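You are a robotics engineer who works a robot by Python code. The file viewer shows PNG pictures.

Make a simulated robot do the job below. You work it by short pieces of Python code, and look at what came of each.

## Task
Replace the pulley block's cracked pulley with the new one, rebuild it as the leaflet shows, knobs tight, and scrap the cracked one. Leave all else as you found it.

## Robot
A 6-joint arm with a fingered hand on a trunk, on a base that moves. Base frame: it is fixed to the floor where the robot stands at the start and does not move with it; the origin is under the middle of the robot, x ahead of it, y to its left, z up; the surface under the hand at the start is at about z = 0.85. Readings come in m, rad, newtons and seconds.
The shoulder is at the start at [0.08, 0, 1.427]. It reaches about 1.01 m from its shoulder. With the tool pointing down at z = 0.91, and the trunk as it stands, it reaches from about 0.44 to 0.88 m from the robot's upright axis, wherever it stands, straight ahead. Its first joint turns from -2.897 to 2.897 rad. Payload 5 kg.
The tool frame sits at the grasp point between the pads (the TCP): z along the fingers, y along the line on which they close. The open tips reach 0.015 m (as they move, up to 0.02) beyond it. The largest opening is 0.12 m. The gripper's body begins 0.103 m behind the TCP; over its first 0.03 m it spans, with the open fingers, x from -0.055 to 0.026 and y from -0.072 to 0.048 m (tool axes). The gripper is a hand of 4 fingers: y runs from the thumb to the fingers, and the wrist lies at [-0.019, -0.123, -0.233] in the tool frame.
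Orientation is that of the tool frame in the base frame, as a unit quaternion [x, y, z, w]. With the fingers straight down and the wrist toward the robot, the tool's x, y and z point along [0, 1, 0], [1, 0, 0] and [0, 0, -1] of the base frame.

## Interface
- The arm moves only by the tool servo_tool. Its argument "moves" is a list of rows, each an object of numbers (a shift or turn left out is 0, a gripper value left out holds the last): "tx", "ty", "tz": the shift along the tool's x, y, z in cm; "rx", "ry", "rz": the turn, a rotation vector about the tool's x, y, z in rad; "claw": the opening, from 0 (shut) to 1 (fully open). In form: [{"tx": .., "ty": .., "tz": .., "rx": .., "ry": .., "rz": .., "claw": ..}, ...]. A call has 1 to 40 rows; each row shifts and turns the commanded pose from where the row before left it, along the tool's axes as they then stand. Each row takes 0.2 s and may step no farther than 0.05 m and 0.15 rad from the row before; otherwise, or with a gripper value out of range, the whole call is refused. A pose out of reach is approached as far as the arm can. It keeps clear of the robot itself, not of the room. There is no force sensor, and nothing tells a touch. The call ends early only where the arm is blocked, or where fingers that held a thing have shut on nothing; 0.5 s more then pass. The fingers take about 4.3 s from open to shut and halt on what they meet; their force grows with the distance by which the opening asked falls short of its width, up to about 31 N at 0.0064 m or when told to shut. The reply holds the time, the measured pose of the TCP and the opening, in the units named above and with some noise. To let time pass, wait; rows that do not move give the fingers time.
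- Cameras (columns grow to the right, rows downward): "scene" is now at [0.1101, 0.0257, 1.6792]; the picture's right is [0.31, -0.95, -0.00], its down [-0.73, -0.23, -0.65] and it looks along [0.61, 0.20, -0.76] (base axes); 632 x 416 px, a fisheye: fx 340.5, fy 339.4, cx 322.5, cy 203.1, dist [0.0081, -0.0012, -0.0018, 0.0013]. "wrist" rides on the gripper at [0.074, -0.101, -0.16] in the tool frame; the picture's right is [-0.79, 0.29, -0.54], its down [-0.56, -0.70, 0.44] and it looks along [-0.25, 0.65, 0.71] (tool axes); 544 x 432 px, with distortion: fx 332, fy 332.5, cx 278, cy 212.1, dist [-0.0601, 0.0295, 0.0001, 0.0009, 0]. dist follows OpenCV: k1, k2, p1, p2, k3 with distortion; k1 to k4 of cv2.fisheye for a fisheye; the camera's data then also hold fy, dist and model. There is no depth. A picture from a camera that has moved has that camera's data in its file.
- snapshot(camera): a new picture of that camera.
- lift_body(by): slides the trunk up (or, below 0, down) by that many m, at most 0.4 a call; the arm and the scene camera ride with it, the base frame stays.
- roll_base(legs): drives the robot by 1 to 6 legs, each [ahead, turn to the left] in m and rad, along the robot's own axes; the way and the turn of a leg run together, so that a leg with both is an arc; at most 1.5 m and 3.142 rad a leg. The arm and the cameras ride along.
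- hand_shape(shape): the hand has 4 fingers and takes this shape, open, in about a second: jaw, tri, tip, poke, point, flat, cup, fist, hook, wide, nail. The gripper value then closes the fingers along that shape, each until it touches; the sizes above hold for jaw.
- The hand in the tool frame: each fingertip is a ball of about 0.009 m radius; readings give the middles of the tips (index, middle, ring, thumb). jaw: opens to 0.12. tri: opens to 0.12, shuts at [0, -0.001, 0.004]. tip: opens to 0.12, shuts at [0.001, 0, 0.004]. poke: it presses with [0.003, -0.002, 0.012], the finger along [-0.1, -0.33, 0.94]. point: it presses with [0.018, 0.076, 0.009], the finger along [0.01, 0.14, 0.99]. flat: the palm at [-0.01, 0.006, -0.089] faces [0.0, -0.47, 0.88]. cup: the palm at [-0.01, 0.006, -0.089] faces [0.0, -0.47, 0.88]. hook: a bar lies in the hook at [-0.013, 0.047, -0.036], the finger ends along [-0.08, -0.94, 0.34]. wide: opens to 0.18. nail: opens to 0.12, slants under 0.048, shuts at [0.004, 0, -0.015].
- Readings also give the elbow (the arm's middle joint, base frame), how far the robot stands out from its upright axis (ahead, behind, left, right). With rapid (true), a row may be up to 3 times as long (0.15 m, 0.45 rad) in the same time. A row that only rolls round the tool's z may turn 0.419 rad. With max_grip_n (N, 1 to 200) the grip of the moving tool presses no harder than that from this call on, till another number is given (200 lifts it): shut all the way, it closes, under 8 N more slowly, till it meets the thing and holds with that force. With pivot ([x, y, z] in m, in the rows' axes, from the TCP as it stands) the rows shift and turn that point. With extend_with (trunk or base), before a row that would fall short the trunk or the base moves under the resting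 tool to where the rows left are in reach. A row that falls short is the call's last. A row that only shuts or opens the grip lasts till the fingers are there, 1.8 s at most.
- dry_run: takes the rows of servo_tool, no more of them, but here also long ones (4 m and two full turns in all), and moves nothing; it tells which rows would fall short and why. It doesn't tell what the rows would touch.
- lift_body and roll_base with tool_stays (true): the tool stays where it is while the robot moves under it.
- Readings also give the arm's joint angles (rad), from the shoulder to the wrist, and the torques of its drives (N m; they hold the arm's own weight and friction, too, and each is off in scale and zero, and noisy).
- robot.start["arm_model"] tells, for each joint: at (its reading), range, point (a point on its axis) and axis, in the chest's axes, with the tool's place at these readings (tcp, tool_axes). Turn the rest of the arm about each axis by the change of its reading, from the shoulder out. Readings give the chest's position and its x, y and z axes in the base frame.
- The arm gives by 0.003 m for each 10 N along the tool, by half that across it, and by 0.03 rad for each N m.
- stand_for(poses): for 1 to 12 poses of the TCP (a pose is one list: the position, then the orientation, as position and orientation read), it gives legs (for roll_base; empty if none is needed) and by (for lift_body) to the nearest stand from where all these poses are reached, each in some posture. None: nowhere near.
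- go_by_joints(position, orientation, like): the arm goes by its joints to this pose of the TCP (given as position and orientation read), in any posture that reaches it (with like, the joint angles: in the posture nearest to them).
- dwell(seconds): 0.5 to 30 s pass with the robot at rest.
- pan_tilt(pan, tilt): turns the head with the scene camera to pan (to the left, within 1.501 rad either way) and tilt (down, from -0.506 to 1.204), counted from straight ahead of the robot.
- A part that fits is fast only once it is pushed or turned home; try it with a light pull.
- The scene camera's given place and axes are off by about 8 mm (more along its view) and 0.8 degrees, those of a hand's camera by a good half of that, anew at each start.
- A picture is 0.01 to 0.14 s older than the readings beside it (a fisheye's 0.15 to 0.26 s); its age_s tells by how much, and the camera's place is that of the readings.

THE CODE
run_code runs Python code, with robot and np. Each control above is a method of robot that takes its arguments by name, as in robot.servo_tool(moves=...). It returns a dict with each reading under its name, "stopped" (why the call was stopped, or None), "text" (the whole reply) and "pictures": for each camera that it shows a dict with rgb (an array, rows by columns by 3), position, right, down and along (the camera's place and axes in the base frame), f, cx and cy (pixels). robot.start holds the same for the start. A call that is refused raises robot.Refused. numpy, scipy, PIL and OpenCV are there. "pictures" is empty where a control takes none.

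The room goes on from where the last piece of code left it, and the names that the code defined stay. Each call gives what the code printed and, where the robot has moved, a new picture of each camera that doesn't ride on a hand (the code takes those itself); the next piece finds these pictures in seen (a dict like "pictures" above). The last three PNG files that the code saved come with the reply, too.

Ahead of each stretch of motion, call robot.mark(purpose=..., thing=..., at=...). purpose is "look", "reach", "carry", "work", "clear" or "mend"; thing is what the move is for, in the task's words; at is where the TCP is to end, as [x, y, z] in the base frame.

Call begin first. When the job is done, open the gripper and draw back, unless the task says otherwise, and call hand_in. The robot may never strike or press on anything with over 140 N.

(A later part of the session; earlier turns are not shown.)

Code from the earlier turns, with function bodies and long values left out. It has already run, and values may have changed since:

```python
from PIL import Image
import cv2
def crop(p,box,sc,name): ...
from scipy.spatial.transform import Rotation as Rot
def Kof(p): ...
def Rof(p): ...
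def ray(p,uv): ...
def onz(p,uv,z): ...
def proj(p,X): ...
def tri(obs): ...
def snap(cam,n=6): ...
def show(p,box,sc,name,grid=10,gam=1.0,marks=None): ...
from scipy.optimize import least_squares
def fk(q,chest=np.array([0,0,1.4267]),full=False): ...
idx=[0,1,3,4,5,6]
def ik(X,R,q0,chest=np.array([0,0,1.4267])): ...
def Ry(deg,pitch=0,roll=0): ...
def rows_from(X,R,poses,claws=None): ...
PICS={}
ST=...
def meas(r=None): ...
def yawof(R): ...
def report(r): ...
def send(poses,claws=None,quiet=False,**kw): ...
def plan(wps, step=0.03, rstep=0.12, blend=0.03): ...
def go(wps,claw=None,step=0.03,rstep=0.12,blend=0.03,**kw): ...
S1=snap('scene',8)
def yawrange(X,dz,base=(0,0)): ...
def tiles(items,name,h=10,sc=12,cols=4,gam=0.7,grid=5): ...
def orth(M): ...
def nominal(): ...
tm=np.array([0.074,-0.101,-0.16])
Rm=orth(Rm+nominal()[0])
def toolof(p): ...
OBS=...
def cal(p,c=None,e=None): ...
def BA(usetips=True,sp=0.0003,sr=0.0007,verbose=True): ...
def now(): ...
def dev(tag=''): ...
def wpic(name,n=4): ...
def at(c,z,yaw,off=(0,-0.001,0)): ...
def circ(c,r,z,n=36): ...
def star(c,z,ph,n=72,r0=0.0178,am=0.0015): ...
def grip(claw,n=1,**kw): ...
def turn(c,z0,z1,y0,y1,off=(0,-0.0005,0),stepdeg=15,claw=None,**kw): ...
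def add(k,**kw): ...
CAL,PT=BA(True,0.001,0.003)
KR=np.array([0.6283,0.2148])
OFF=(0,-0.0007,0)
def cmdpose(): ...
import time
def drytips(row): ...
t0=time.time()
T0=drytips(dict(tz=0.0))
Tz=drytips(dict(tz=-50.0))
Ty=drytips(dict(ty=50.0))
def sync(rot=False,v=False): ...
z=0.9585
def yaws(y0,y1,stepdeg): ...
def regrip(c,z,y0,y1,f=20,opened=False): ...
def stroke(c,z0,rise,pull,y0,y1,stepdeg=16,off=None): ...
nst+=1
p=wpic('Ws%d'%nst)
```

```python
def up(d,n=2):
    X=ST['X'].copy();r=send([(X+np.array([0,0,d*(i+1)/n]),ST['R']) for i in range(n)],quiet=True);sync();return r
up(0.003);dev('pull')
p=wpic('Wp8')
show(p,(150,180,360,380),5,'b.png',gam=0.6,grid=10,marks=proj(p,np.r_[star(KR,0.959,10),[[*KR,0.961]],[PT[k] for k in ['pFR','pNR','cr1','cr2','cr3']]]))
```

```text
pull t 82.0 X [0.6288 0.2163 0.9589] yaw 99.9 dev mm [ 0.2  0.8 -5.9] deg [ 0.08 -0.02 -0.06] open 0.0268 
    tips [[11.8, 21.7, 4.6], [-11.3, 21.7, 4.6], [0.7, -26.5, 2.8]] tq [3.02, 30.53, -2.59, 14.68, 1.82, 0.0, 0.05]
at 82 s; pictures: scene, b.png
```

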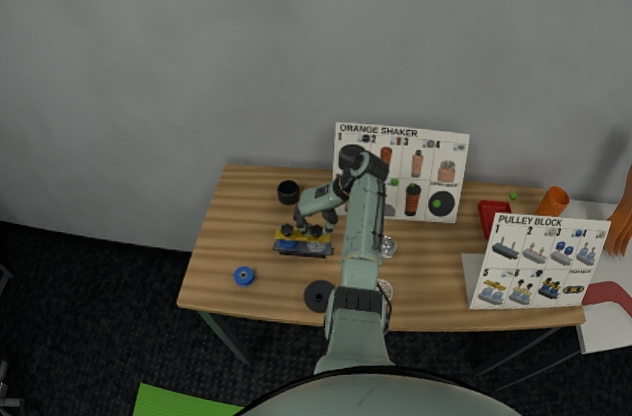

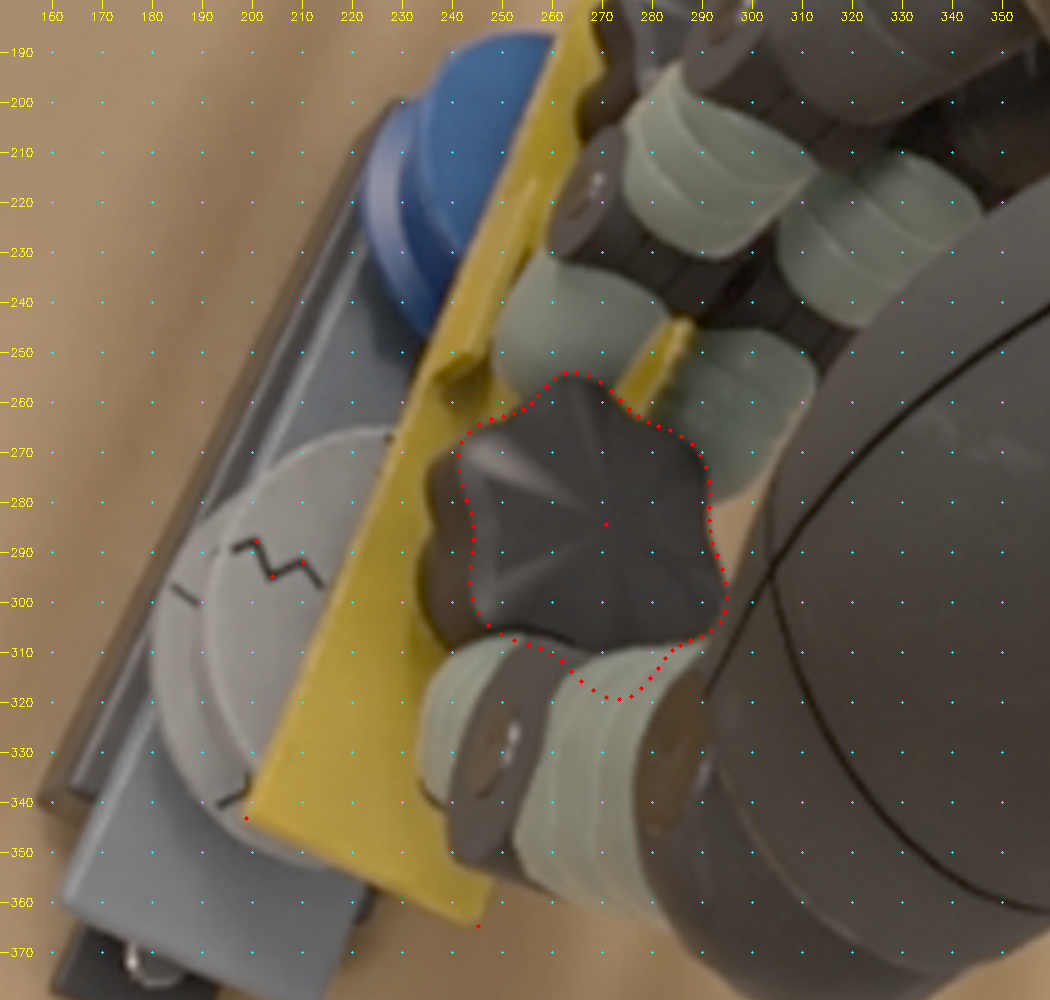

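```python
OFF=(0,-0.0012,0)
def isfree(r): 
    t=r['joint torques'];return t[1]+2*t[3]<50.5
z=0.959
for i in range(3):
    X0,_=regrip(KR,z,100,-80)
    r=stroke(KR,z,0.0007,0.0035,-80,100);X1,_=dev('end');nst+=1
    print('strokes',nst)
    p=wpic('Ws%d'%nst)
    if r['stopped'] or isfree(r): break
    z+=0.0007
show(p,(150,180,360,380),5,'b.png',gam=0.6,grid=10,marks=proj(p,np.r_[star(KR,0.959,10),[[*KR,0.961]],[PT[k] for k in ['pFR','pNR','cr1','cr2','cr3']]]))
```

```text
closed t 88.0 X [0.6273 0.2127 0.9601] yaw -80.0 dev mm [-0.9 -1.   1.1] deg [-0.2   0.08  0.05] open 0.0279 
    tips [[12.2, 21.2, 5.0], [-12.4, 21.4, 4.2], [0.1, -27.3, 3.0]] tq [1.12, 25.24, -2.48, 10.52, -1.2, -0.31, -0.09] 
  sync [0.5 0.1 0.7] [0. 0. 0.]
end t 91.2 X [0.6283 0.216  0.9642] yaw 100.0 dev mm [-0.3 -0.   0.3] deg [ 0.23 -0.06 -0.01] open 0.0261 
    tips [[12.2, 21.2, 5.0], [-11.3, 21.1, 3.6], [0.5, -26.3, 3.7]] tq [1.02, 24.08, -2.61, 11.1, 1.22, 0.04, -0.01] 
strokes 9
at 91 s; pictures: scene, b.png
```

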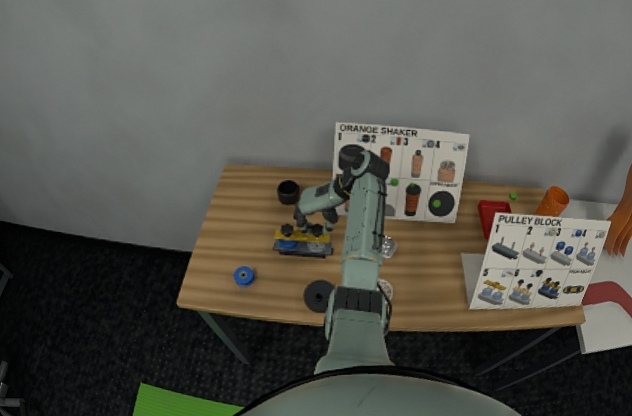

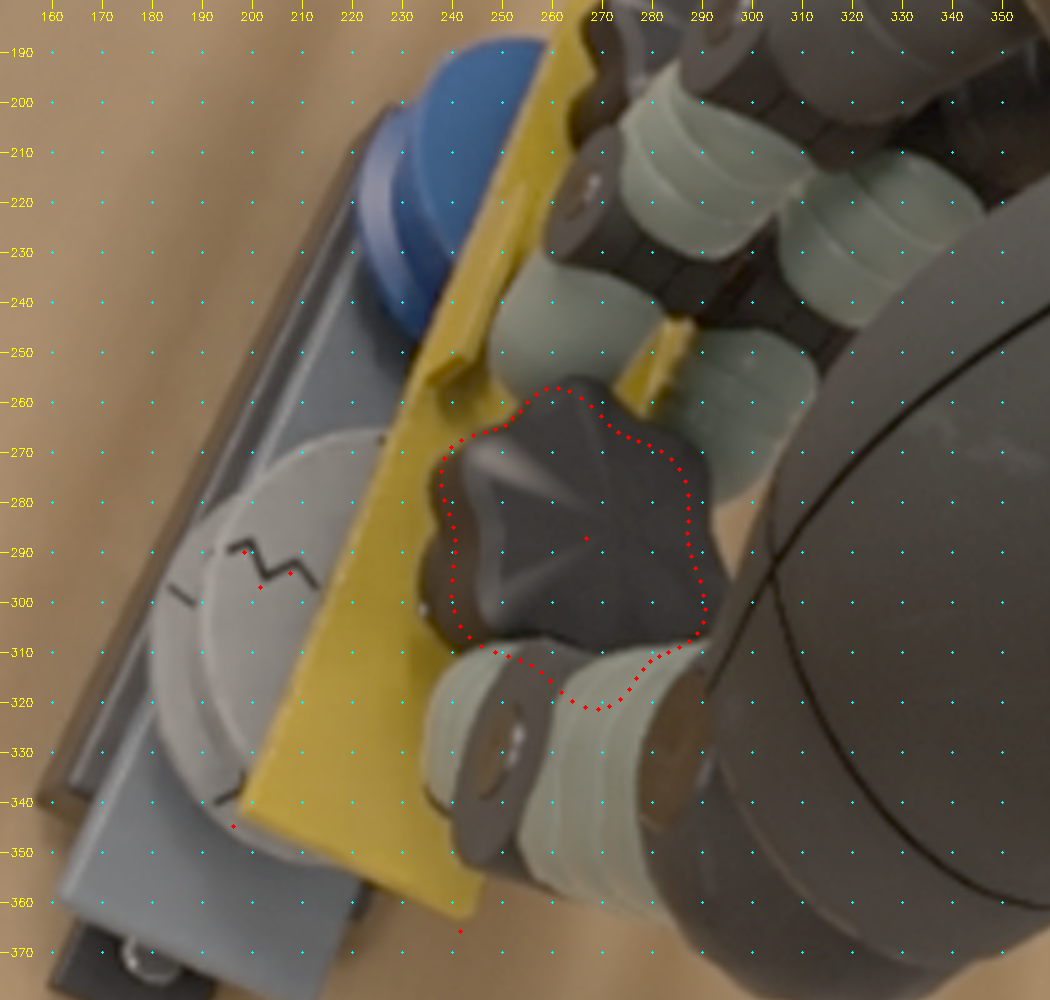

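```python
robot.mark(purpose='carry',thing='first knob to the table',at=[0.615,0.085,0.88])
up(0.012,3);dev('lift')
def rect(p,z,x0,x1,y0,y1,res):
    xs=np.arange(x1,x0,-res);ys=np.arange(y1,y0,-res);G=np.stack(np.meshgrid(xs,ys,indexing='ij'),-1)
    Q=np.c_[G.reshape(-1,2),np.full(G.shape[0]*G.shape[1],z)]
    uv=proj(p,Q).reshape(len(xs),len(ys),2).astype(np.float32)
    d=Q-p['position'];ok=((d@p['along'])/np.linalg.norm(d,axis=1)>0.55).reshape(len(xs),len(ys));uv[~ok]=-10
    return cv2.remap(p['rgb'],uv[...,0],uv[...,1],cv2.INTER_CUBIC)
from scipy.ndimage import gaussian_filter as gf
def hp(a):
    g=a.astype(float).mean(2);g=gf(g,1)/gf(g,6)-1;return g[8:-8,8:-8]
for a,b,box in [('W1','W3',(0.68,0.76,0.07,0.17)),('W2','W3',(0.66,0.76,0.07,0.17)),('W1','W4',(0.68,0.76,0.07,0.17)),('W1','W9',(0.68,0.76,0.07,0.17)),('W0','W3',(0.73,0.8,-0.15,-0.04))]:
    zs=np.arange(0.835,0.87,0.001);sc=[np.corrcoef(hp(rect(cal(PICS[a]),z,*box,0.001)).ravel(),hp(rect(cal(PICS[b]),z,*box,0.001)).ravel())[0,1] for z in zs]
    print(a,b,zs[np.argmax(sc)],max(sc))
SO={'kR':(315.7,215.0),'kL':(284.4,213.3),'pFR':(329.8,217.8),'pNR':(329.5,227.8),'lBL':(330.8,201)}
SC=np.zeros(6)
def scal(p,c=None):
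    c=SC if c is None else c
    q=dict(p);R=orth(Rof(p));q['position']=p['position']+R@c[:3];q['right'],q['down'],q['along']=(R@Rot.from_rotvec(c[3:]).as_matrix()).T;return q
SO['st']=(468,241);SO['lTR']=(476,116)
s=least_squares(lambda c:np.r_[((proj(scal(S1,c),[PT[k] for k in SO])-np.array(list(SO.values())))/0.5).ravel(),c[:3]/0.008,c[3:]/0.014],np.zeros(6),x_scale=0.001);SC=s.x;print(SC,s.fun.round(1))
def topmap(p,z,box,res,name,marks=[]):
    im=rect(p,z,*box,res).copy();x0,x1,y0,y1=box
    g=0.05 if res>0.0004 else 0.01
    for x in np.arange(np.ceil(x0/g)*g,x1,g):
        cv2.putText(im,'%.2f'%x,(0,int((x1-x)/res)),0,0.35,(255,255,0),1)
        for y in np.arange(np.ceil(y0/g)*g,y1,g): cv2.circle(im,(int(round((y1-y)/res)),int(round((x1-x)/res))),1,(0,255,255),-1)
    for y in np.arange(np.ceil(y0/g)*g,y1,g): cv2.putText(im,'%.2f'%y,(int((y1-y)/res)-12,12),0,0.35,(255,255,0),1)
    for m in marks: cv2.circle(im,(int(round((y1-m[1])/res)),int(round((x1-m[0])/res))),2,(255,0,0),-1)
    Image.fromarray(im).save(name)
topmap(scal(S1),0.853,(0.3,1.1,-0.6,0.7),0.001,'a.png')
p=wpic('Wl');show(p,(150,180,360,380),5,'b.png',gam=0.6,grid=10)
```

```text
lift t 92.3 X [0.6292 0.2155 0.9752] yaw 100.0 dev mm [ 0.6 -0.3 -0.9] deg [ 0.21 -0.03 -0.04] open 0.0267 
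    tips [[12.2, 21.2, 5.0], [-11.1, 21.4, 4.9], [0.0, -26.6, 3.2]] tq [1.47, 25.05, -2.63, 11.03, 1.25, 0.21, -0.09] 
W1 W3 0.851 0.977294501072533
W2 W3 0.851 0.972670434659456
W1 W4 0.851 0.9790663323704789
W1 W9 0.854 0.9796631122528734
W0 W3 0.854 0.9894042719471258
[ 0.0045  0.0082  0.0154 -0.0058 -0.0092 -0.0047] [ 0.5  0.4  0.3 -0.9  0.4  1.3 -0.9  0.5  0.2 -0.9 -0.4 -1.  -0.1  0.5
  0.6  1.   1.9 -0.4 -0.7 -0.3]
at 92 s; pictures: scene, a.png, b.png
```

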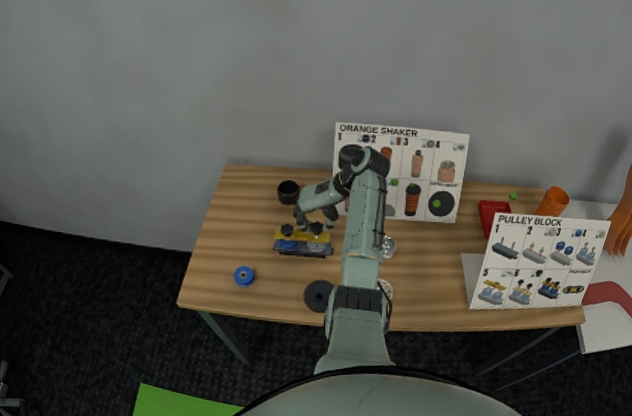

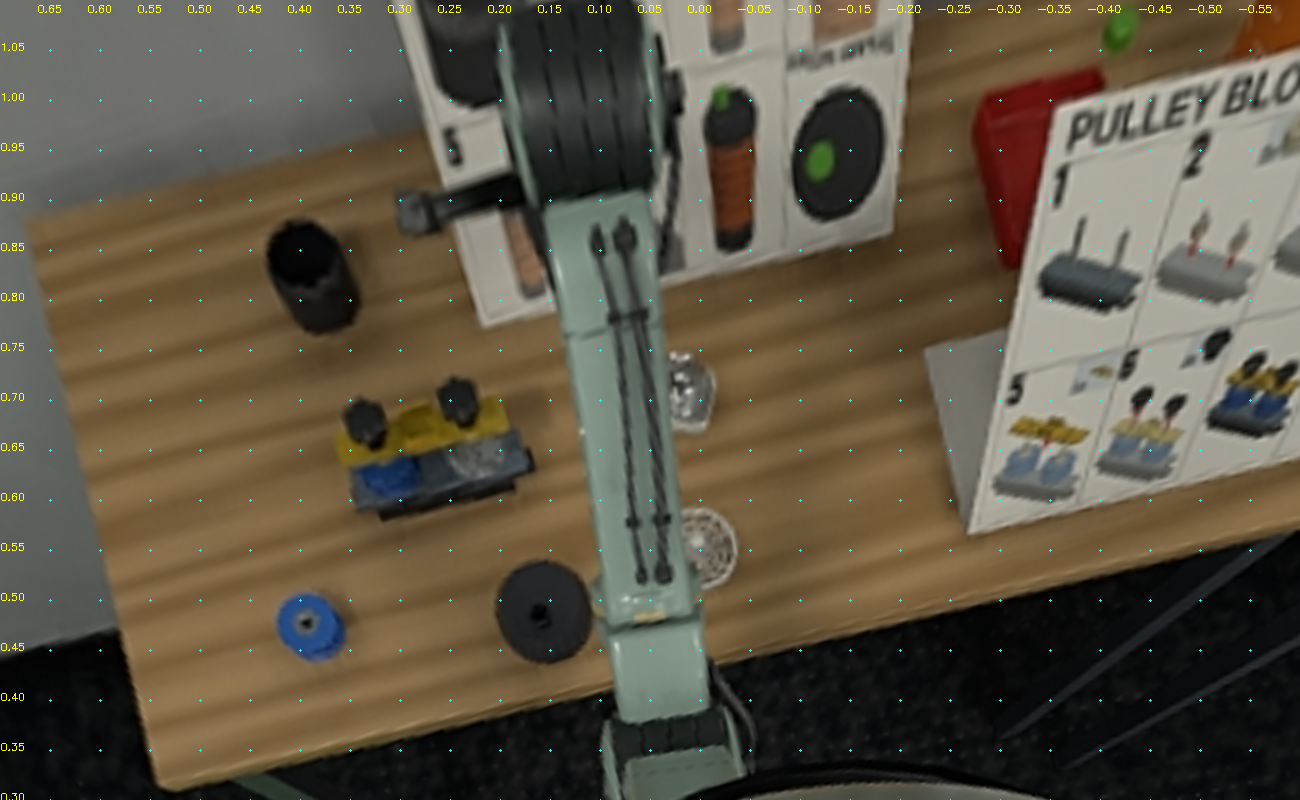

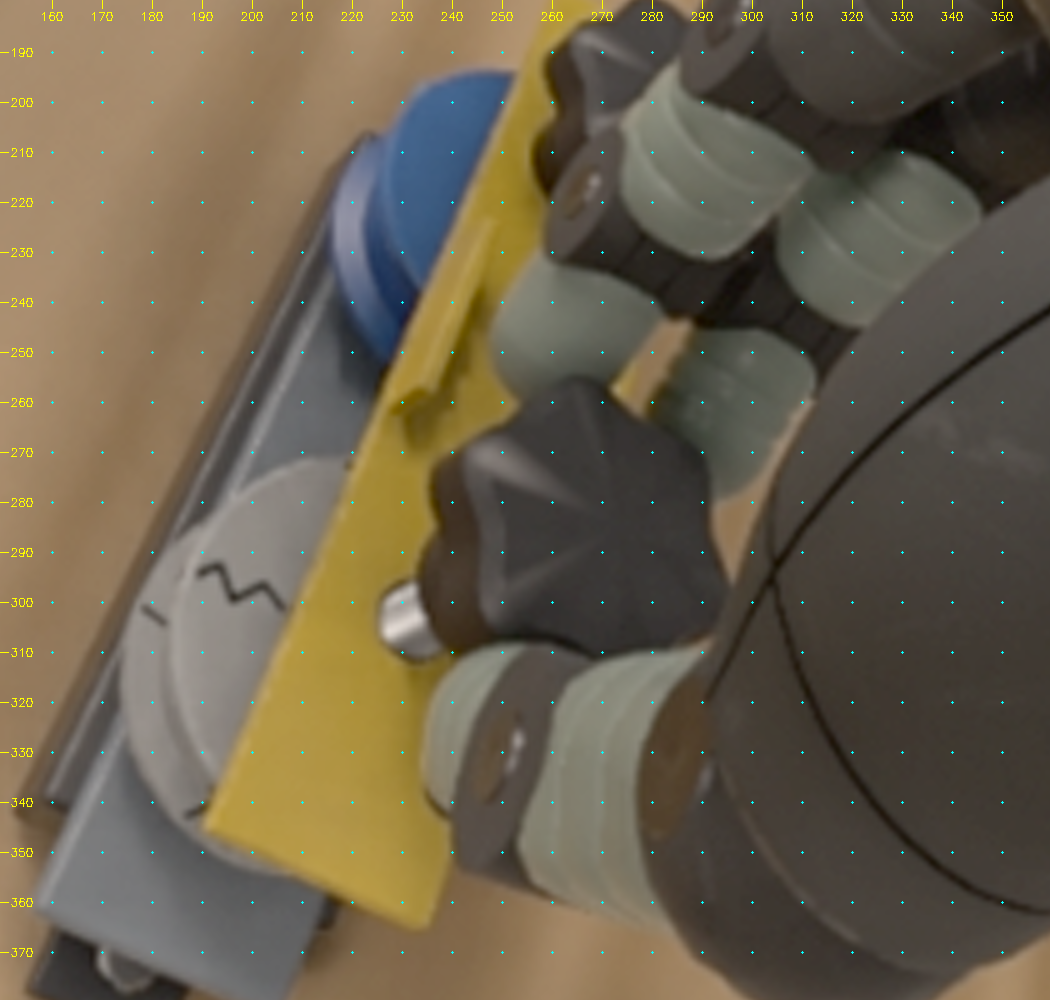

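```python
ZT=0.851;SP1=np.array([0.625,0.085])
go([at(KR,0.998,100,OFF)],step=0.012,quiet=True);sync();dev()
p=wpic('Wl2');show(p,(150,220,310,380),6,'b.png',gam=0.6,grid=10,marks=proj(p,[[*KR,z] for z in [0.926,0.936,0.946]]))
go([at(SP1+[0,0.02],0.99,40,OFF),at(SP1,0.93,20,OFF),at(SP1,0.886,20,OFF)],step=0.025,rstep=0.14,quiet=True);sync();dev()
p=wpic('Wt1');show(p,(0,0,544,432),2,'a.png',grid=50,gam=0.7)
```

```text
t 93.2 X [0.6272 0.2164 0.9966] yaw 100.0 dev mm [-1.2  0.3 -1.5] deg [ 0.17 -0.12 -0.04] open 0.0269 
    tips [[12.2, 21.2, 5.0], [-11.1, 21.4, 4.9], [0.0, -26.6, 3.2]] tq [1.16, 25.14, -2.71, 10.83, 1.25, 0.16, -0.07] 
 t 96.3 X [0.6259 0.0844 0.8841] yaw 20.1 dev mm [ 0.2 -1.2 -2. ] deg [-0.   -0.    0.13] open 0.0259 
    tips [[12.2, 21.2, 5.0], [-12.3, 20.9, 5.0], [-0.3, -27.1, 4.2]] tq [1.52, 15.77, -2.5, 12.55, 0.44, 1.4, -0.07]
at 96 s; pictures: scene, b.png, a.png
```

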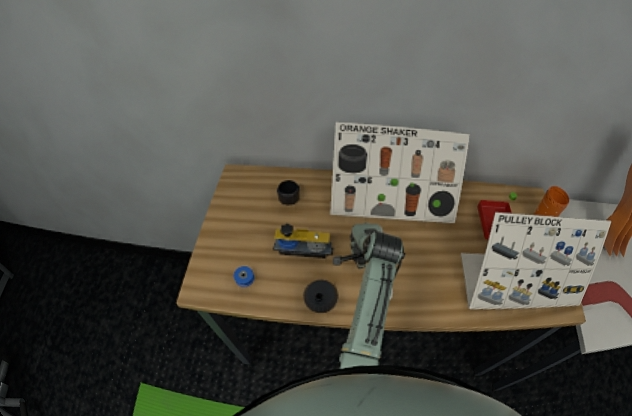

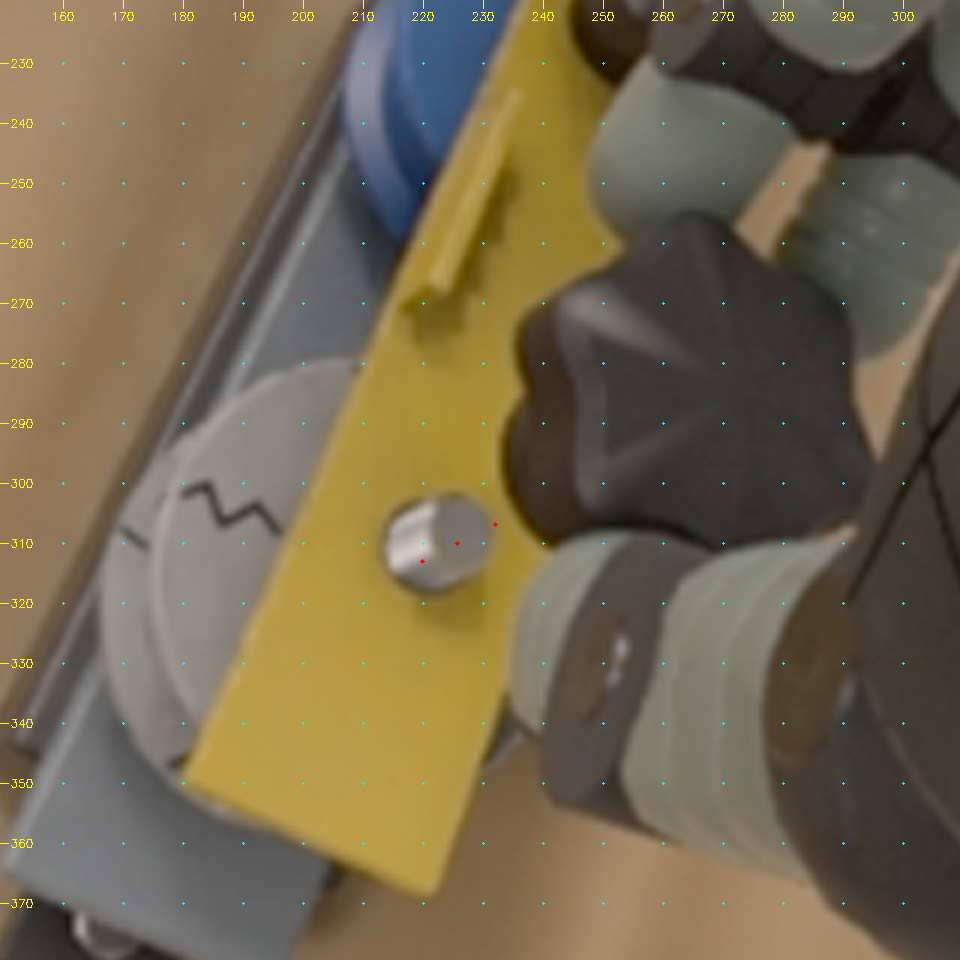

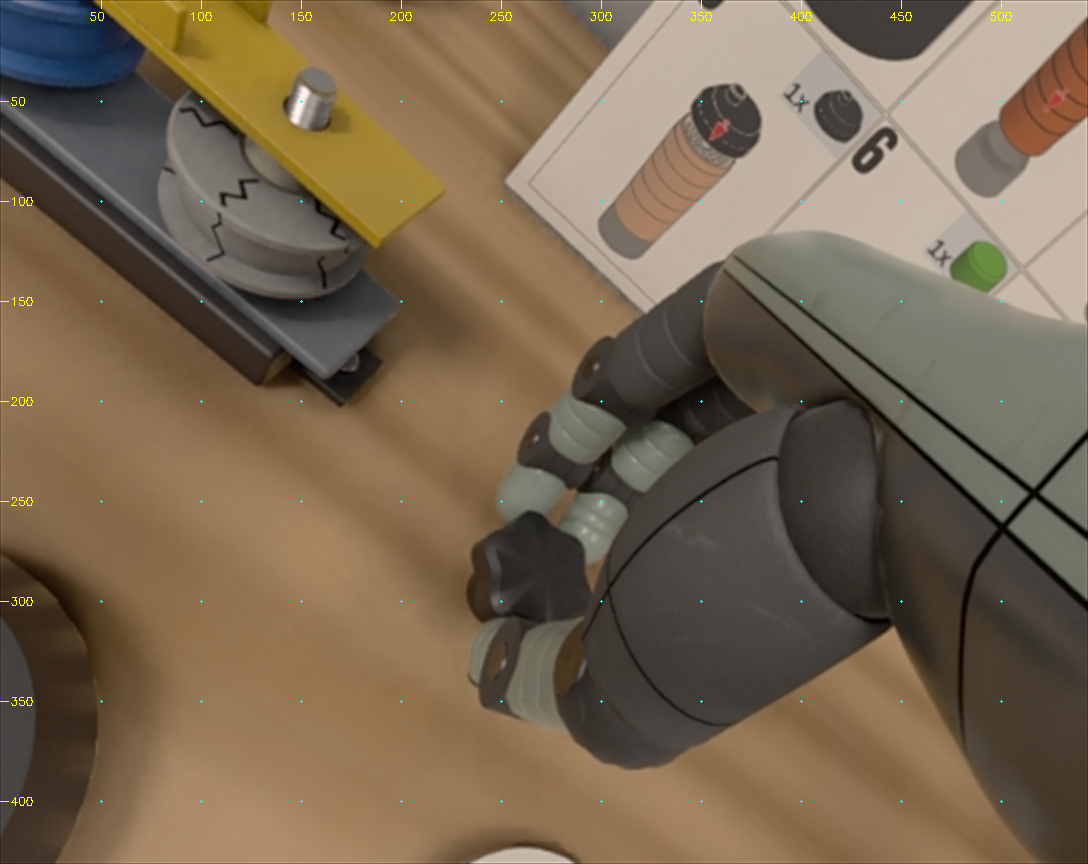

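```python
show(p,(70,10,235,210),5,'a.png',gam=0.6,grid=10,marks=proj(p,[[*KR,z] for z in [0.926,0.936]]+[PT[k] for k in ['pFR','pNR','cr1','cr2','cr3']]))
go([at(SP1,0.878,20,OFF)],step=0.003,quiet=True);sync();dev()
p=wpic('Wt2');show(p,(200,220,330,350),7,'b.png',gam=0.6)
```

```text
t 97.4 X [0.6269 0.0839 0.8773] yaw 20.2 dev mm [ 0.8 -1.6 -0.5] deg [-0.   -0.08  0.2 ] open 0.0257 
    tips [[11.7, 20.3, 5.5], [-12.3, 20.9, 5.0], [-0.3, -27.1, 4.2]] tq [1.58, 15.67, -2.57, 12.63, 0.42, 1.38, -0.08]
at 97 s; pictures: scene, a.png, b.png
```

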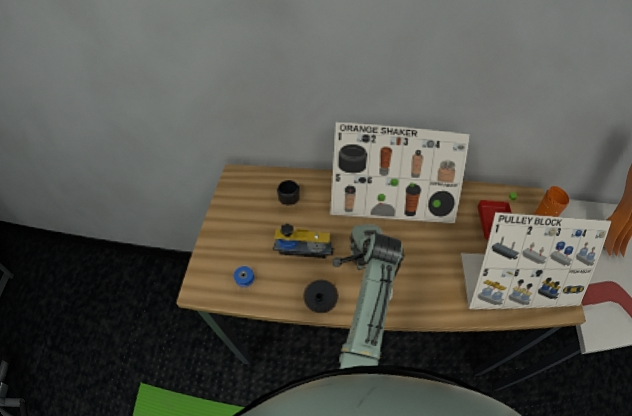

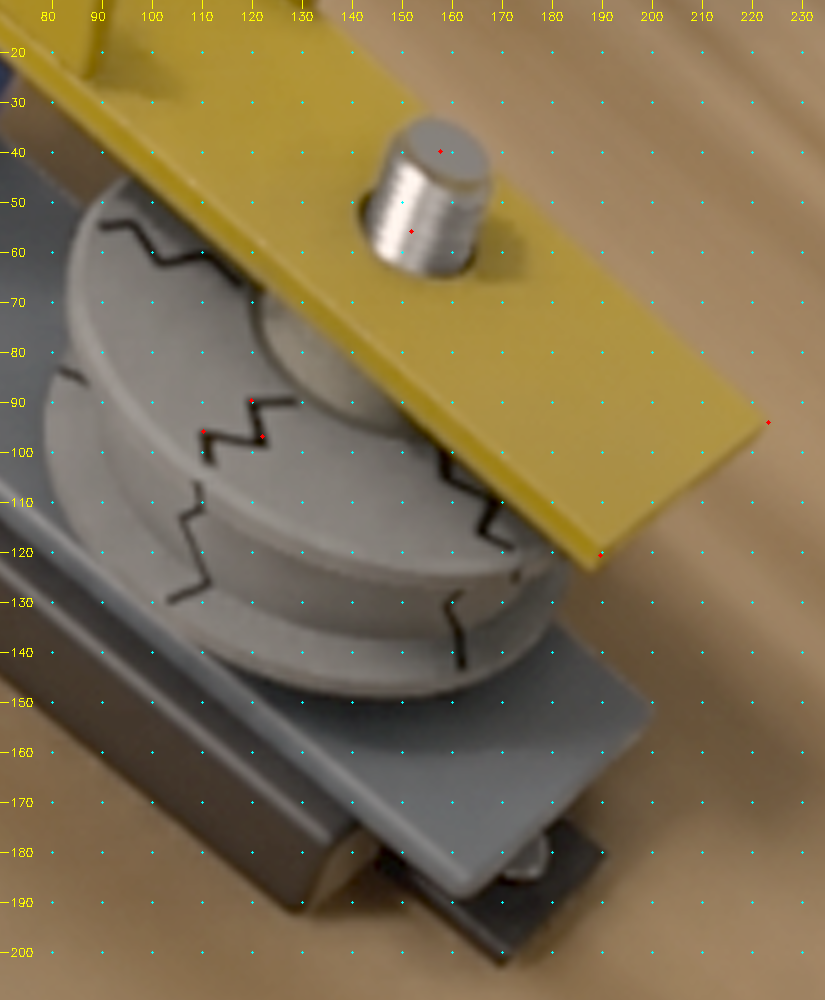

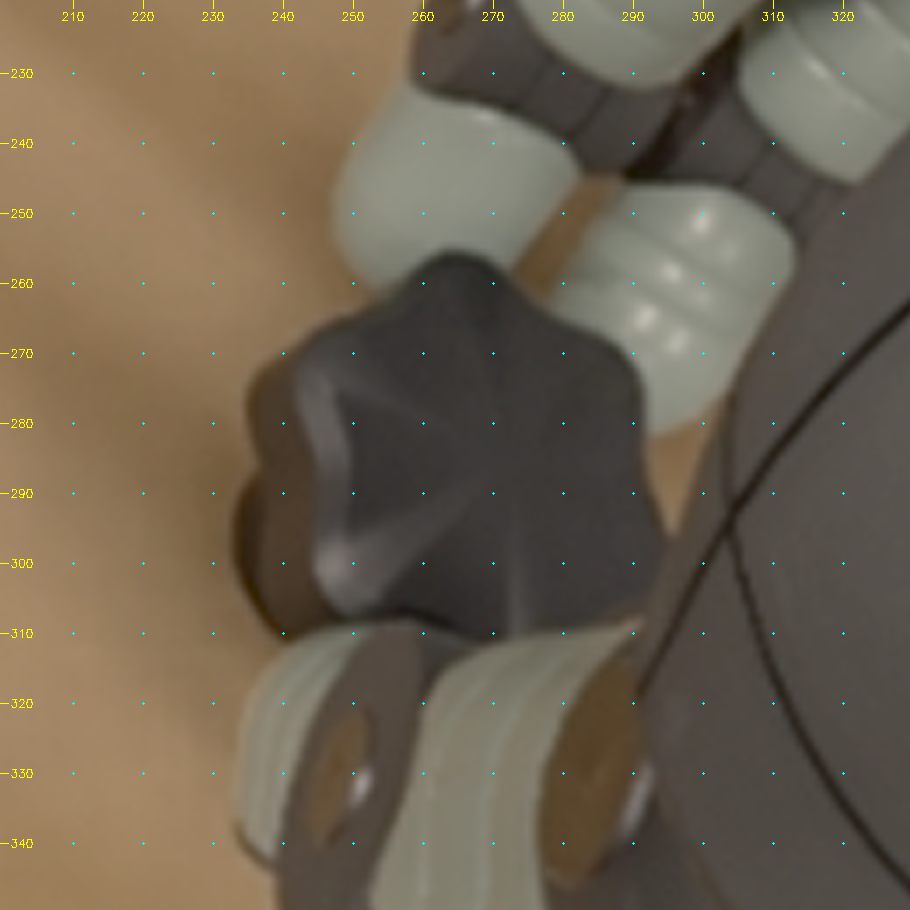

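```python
def Fz(r,ref):
    # upward force on the tool from the change of the drive torques
    q=np.array(r['joint angles']);J=np.zeros((3,7));x0=fk(q)[0]
    for i in idx:
        d=q.copy();d[i]+=1e-5;J[:,i]=(fk(d)[0]-x0)/1e-5
    w=1/np.array([0.4,0.4,0.25,0.12,0.15,0.08])
    dt=(np.array(r['joint torques'])-np.array(ref['joint torques']))[idx]
    return -np.linalg.lstsq(J[:,idx].T*w[:,None],dt*w,rcond=None)[0]
def touch(ref,maxd,d=0.0012,thr=1.8):
    z0=ST['X'][2]
    for i in range(int(round(maxd/d))):
        r=up(-d,1);F=Fz(r,ref);print('z %.4f'%ST['X'][2],'F',F.round(1))
        if F[2]>thr: return True
    return False
ref=ST['last'];print(touch(ref,0.0036));dev()
```

```text
z 0.8762 F [-0.6 -0.3  0.9]
z 0.8752 F [-1.5 -0.4  3.3]
True
 t 98.2 X [0.6261 0.0846 0.8752] yaw 20.2 dev mm [ 0.  -0.8 -0. ] deg [-0.01 -0.08  0.19] open 0.0257 
    tips [[11.7, 20.3, 5.5], [-10.9, 21.3, 4.7], [-0.3, -27.1, 4.2]] tq [1.53, 15.33, -2.62, 11.27, 0.31, 1.2, -0.11]
at 98 s; pictures: scene
```

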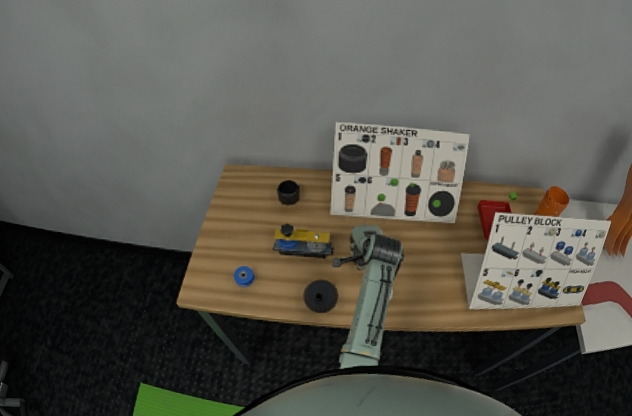

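```python
add('Wt1',pFR=(222.7,94.2),pNR=(189.7,120.8),cr1=(120,90.3),cr2=(122.4,98.2),cr3=(110.4,96.6),sR=(158,40),lBL=(253,90.3))
add('Wl2',pFR=(221.8,369.3),pNR=(181.3,350.2),cr1=(192.6,303.8),cr2=(186.8,307),cr3=(183.8,300.3),sR=(226.8,308.6))
CAL,PT=BA(True,0.001,0.003,verbose=False);print({k:PT[k] for k in ['kR','kL','sR','pFR','pNR']})
robot.mark(purpose='clear',thing='first knob',at=[0.625,0.085,0.93])
grip(0.42);sync();p=wpic('Wt3');show(p,(200,220,330,350),7,'a.png',gam=0.6,marks=proj(p,np.r_[star(SP1,0.8775,50),[[*SP1,0.88]]]))
KL=PT['kL'][:2].copy()
robot.mark(purpose='reach',thing='second knob',at=[*KL,0.954])
go([at(SP1,0.94,20,OFF),at(SP1+[0,0.04],1.0,0,OFF),at(KL,1.0,-70,OFF),at(KL,0.98,-78.5,OFF)],step=0.03,rstep=0.14,quiet=True);sync(True);dev()
p=wpic('WL0');show(p,(190,210,340,350),7,'b.png',gam=0.6,marks=proj(p,np.r_[star(KL,0.954,11.5),[[*KL,0.9565]],[PT[k] for k in ['sR','pFR','tabFR','tabFL']]]))
show(p,(0,0,544,432),2,'c.png',grid=50,gam=0.7)
```

```text
cal [-4.7473  6.7165  0.161   9.1765 -5.3244 -2.8976] sd [0.8177 0.9082 0.8855 3.0625 2.3824 3.859 ] rms 0.49788553085025933 tips [ 0.6619  1.0837 -0.474  -0.9791]
{'kR': array([0.6282, 0.2147, 0.9568]), 'kL': array([0.609 , 0.296 , 0.9578]), 'sR': array([0.6283, 0.2148, 0.9366]), 'pFR': array([0.6518, 0.1832, 0.9263]), 'pNR': array([0.6209, 0.176 , 0.9257])}
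  sync [ 0.5 -0.6  0.1] [ 0.    0.   -0.08]
 t 103.1 X [0.6098 0.2939 0.9789] yaw -78.6 dev mm [ 0.1 -0.3 -1.2] deg [-0.12 -0.04 -0.01] open 0.0502 
    tips [[11.2, 35.3, 5.4], [-11.3, 33.3, 5.0], [0.3, -35.4, 2.6]] tq [1.16, 25.82, -2.66, 10.68, -1.29, -0.31, -0.09]
at 103 s; pictures: scene, a.png, b.png, c.png
```

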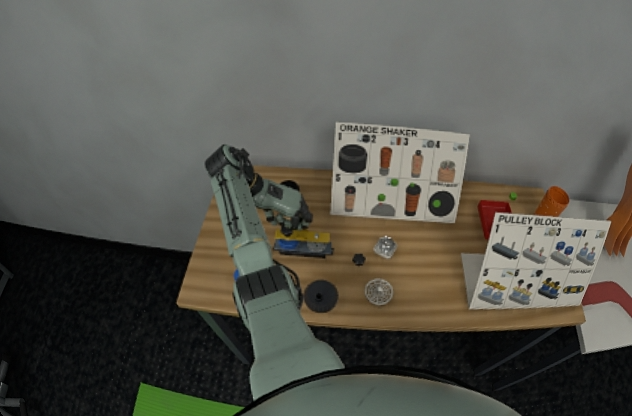

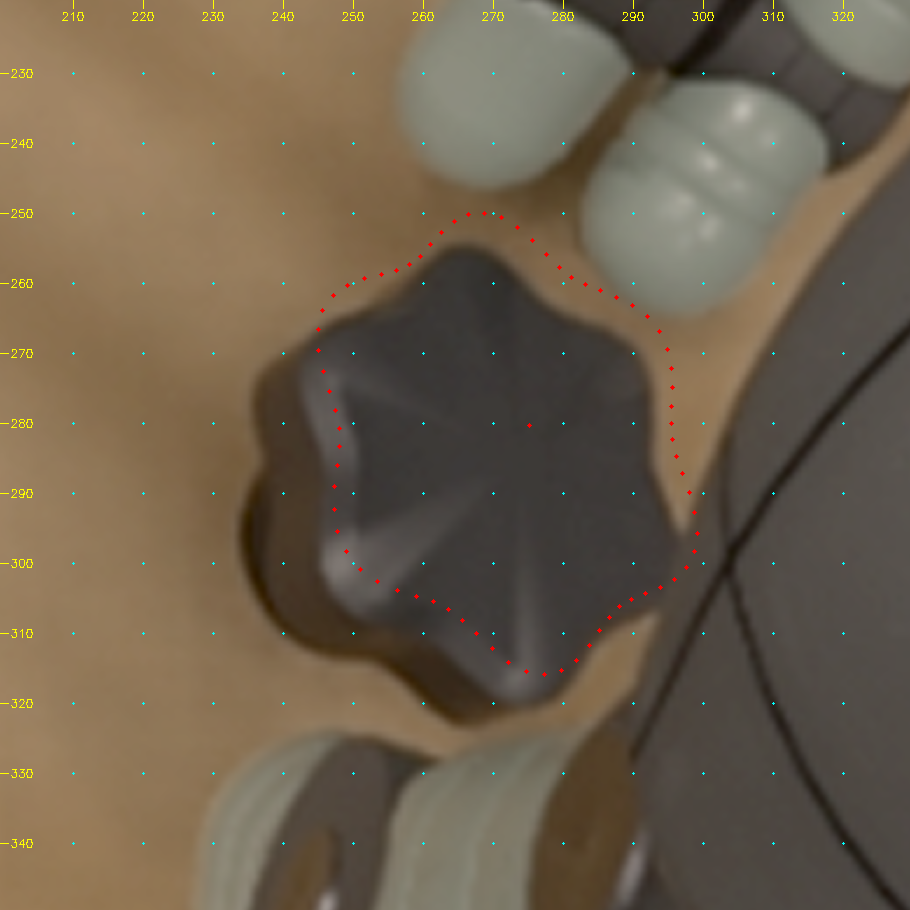

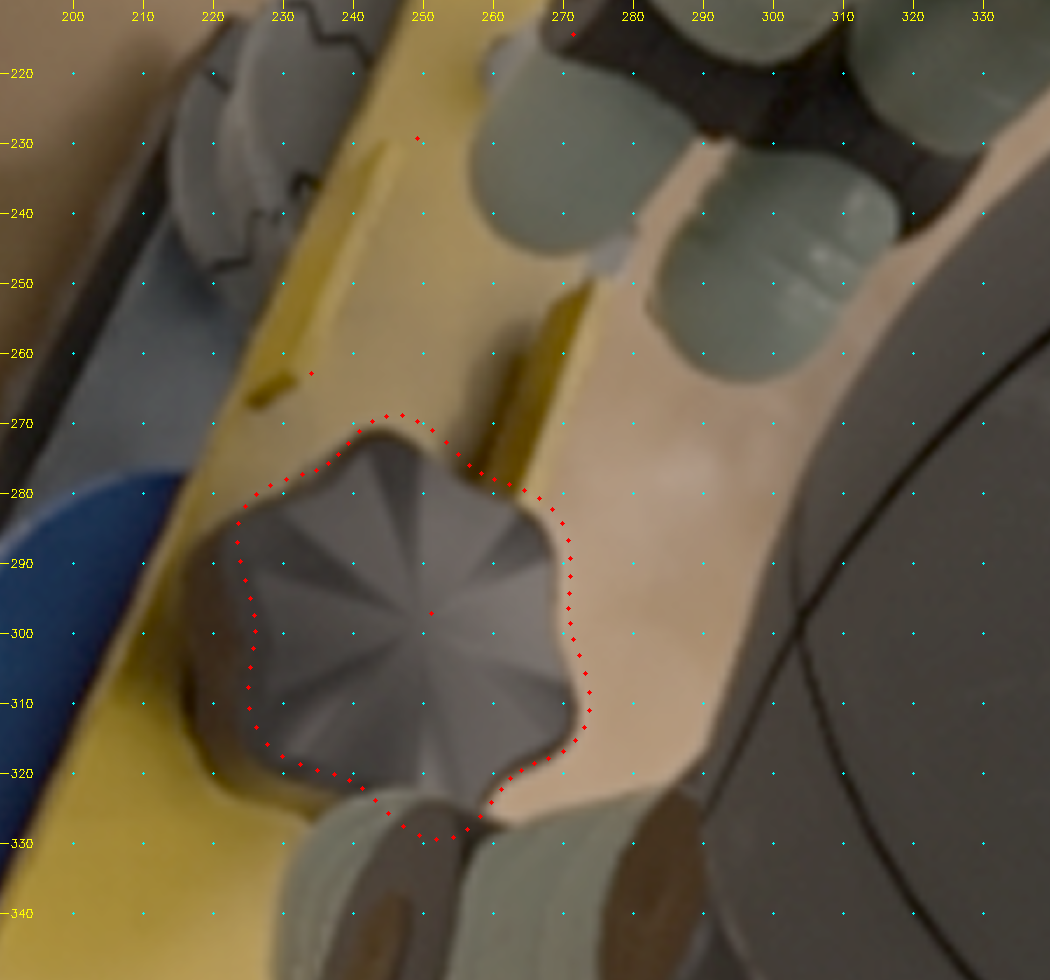

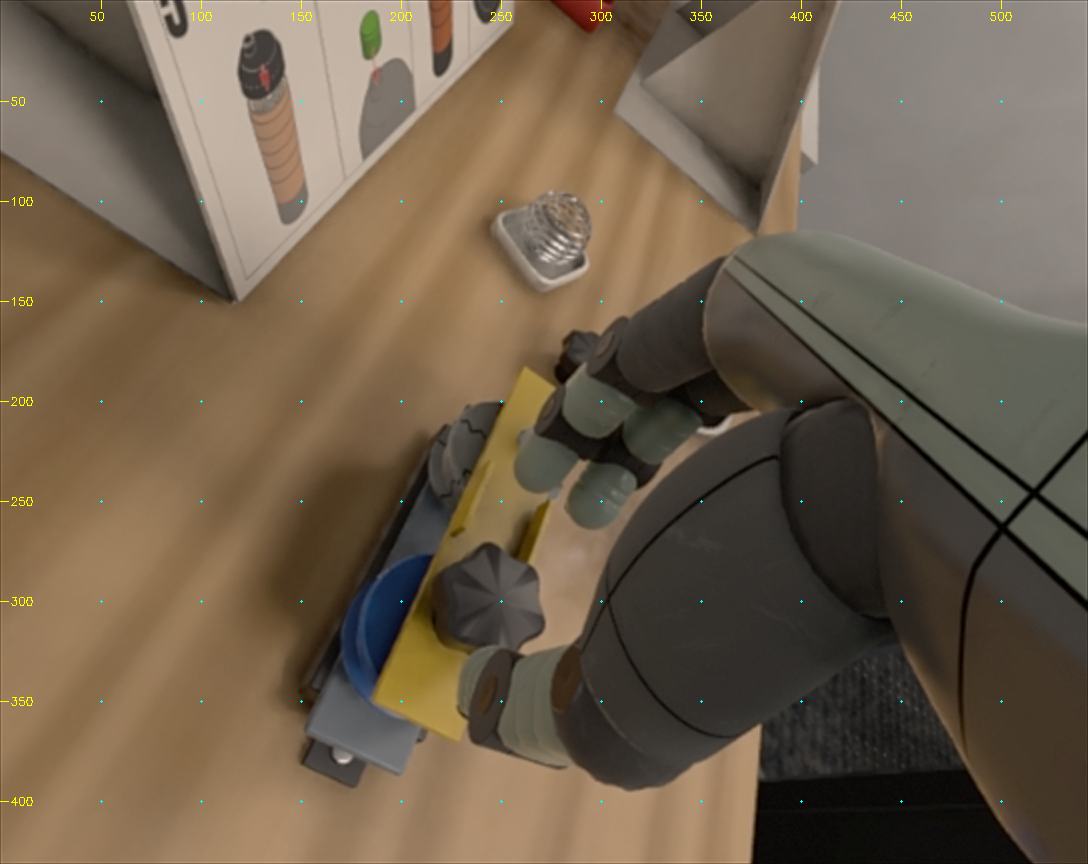

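```python
def toolraw(p):
    R=orth(Rof(p))@Rm.T;return p['position']-R@tm,R
def toolof(p): return p['best'] if 'best' in p else toolraw(p)
def blendpose(p):
    X,R=toolraw(p);p['best']=(0.55*p['cmd'][0]+0.27*X+0.18*p['tcp'][0],orth(0.3*p['cmd'][1]+0.4*R+0.3*p['tcp'][1]))
for k in ['Wl','Wl2','Wt1','Wt2','Wt3','WL0']:
    p=PICS[k];print(k,((toolraw(p)[0]-p['cmd'][0])*1000).round(1),((p['tcp'][0]-p['cmd'][0])*1000).round(1));blendpose(p)
def wpic(name,n=4,free=True):
    p=snap('wrist',n);p['tcp']=meas();p['cmd']=(ST['X'].copy(),ST['R'].copy());p['tips']=np.array(ST['last']['fingertips']);PICS[name]=p
    if free: blendpose(p)
    return cal(p)
add('WL0',kL=(249.6,298.7),pFR=(261.8,182.3),lBL=(118.5,150.5),st=(306.3,55),tabFL=(232.3,263.8),tabFR=(246.8,230.5))
CAL,PT=BA(True,0.0008,0.002,verbose=False);print({k:PT[k] for k in ['kR','kL','sR','pFR','pNR']})
print([onz(cal(PICS[k]),uv,0.9566) for k,uv in OBS['kL'].items()])
KL=np.array([0.6091,0.2959]);z=0.9537
go([at(KL,z,-78.5,OFF)],step=0.01,quiet=True);sync()
robot.mark(purpose='work',thing='unscrew the second knob',at=[*KL,0.96])
grip(0.0,max_grip_n=30);sync();dev('closed')
r=stroke(KL,z,0.0007,0,-78.5,101.5,stepdeg=13);dev('end')
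p=wpic('WL1',free=False);show(p,(150,180,360,380),5,'b.png',gam=0.6,grid=10,marks=proj(p,np.r_[star(KL,0.9545,11.5),[[*KL,0.957]]]))
```

```text
Wl [ 0.6 -0.3 -0.9] [-0.6 -0.5 -0.8]
Wl2 [-1.2  0.3 -1.5] [-1.5  1.4 -1.3]
Wt1 [ 0.2 -1.2 -2. ] [-1.2 -0.  -1.6]
Wt2 [ 0.8 -1.6 -0.5] [ 1.1  0.2 -1.3]
Wt3 [-0.6 -1.6 -1.6] [1.4 0.3 0.1]
WL0 [ 0.1 -0.3 -1.2] [1.3 0.3 0.8]
cal [-4.8419  7.0677  0.363   9.491  -4.7666 -2.0368] sd [0.6829 0.7497 0.8087 2.5134 1.9285 3.1722] rms 0.5626480815915655 tips [ 0.6184  1.0777 -0.4436 -0.9829]
{'kR': array([0.6284, 0.2149, 0.9569]), 'kL': array([0.6092, 0.2961, 0.9574]), 'sR': array([0.6286, 0.2151, 0.9367]), 'pFR': array([0.6519, 0.1834, 0.9264]), 'pNR': array([0.621 , 0.1762, 0.9258])}
[array([0.609 , 0.2952, 0.9566]), array([0.6098, 0.2952, 0.9566]), array([0.61  , 0.2964, 0.9566]), array([0.6092, 0.2973, 0.9566])]
  sync [-0.4 -0.2  0.4] [0. 0. 0.]
  sync [0.9 0.4 0. ] [0. 0. 0.]
closed t 105.9 X [0.6075 0.2961 0.9527] yaw -78.2 dev mm [-2.3  1.2 -1.4] deg [0.02 0.08 0.33] open 0.0274 
    tips [[11.8, 23.4, 4.1], [-13.1, 20.2, 4.0], [-0.5, -25.1, 3.3]] tq [2.69, 26.55, -2.57, 11.21, -1.86, -0.44, 0.02] 
  sync [-0.1  0.1 -1.3] [0. 0. 0.]
end t 109.6 X [0.6099 0.2978 0.9542] yaw 101.7 dev mm [1.2 0.6 1.1] deg [ 0.15 -0.    0.23] open 0.0251 
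    tips [[12.5, 22.0, 5.1], [-11.4, 21.5, 5.7], [-0.3, -24.7, 2.7]] tq [1.26, 22.52, -2.53, 9.9, 1.05, -0.7, 0.13]
at 110 s; pictures: scene, b.png
```

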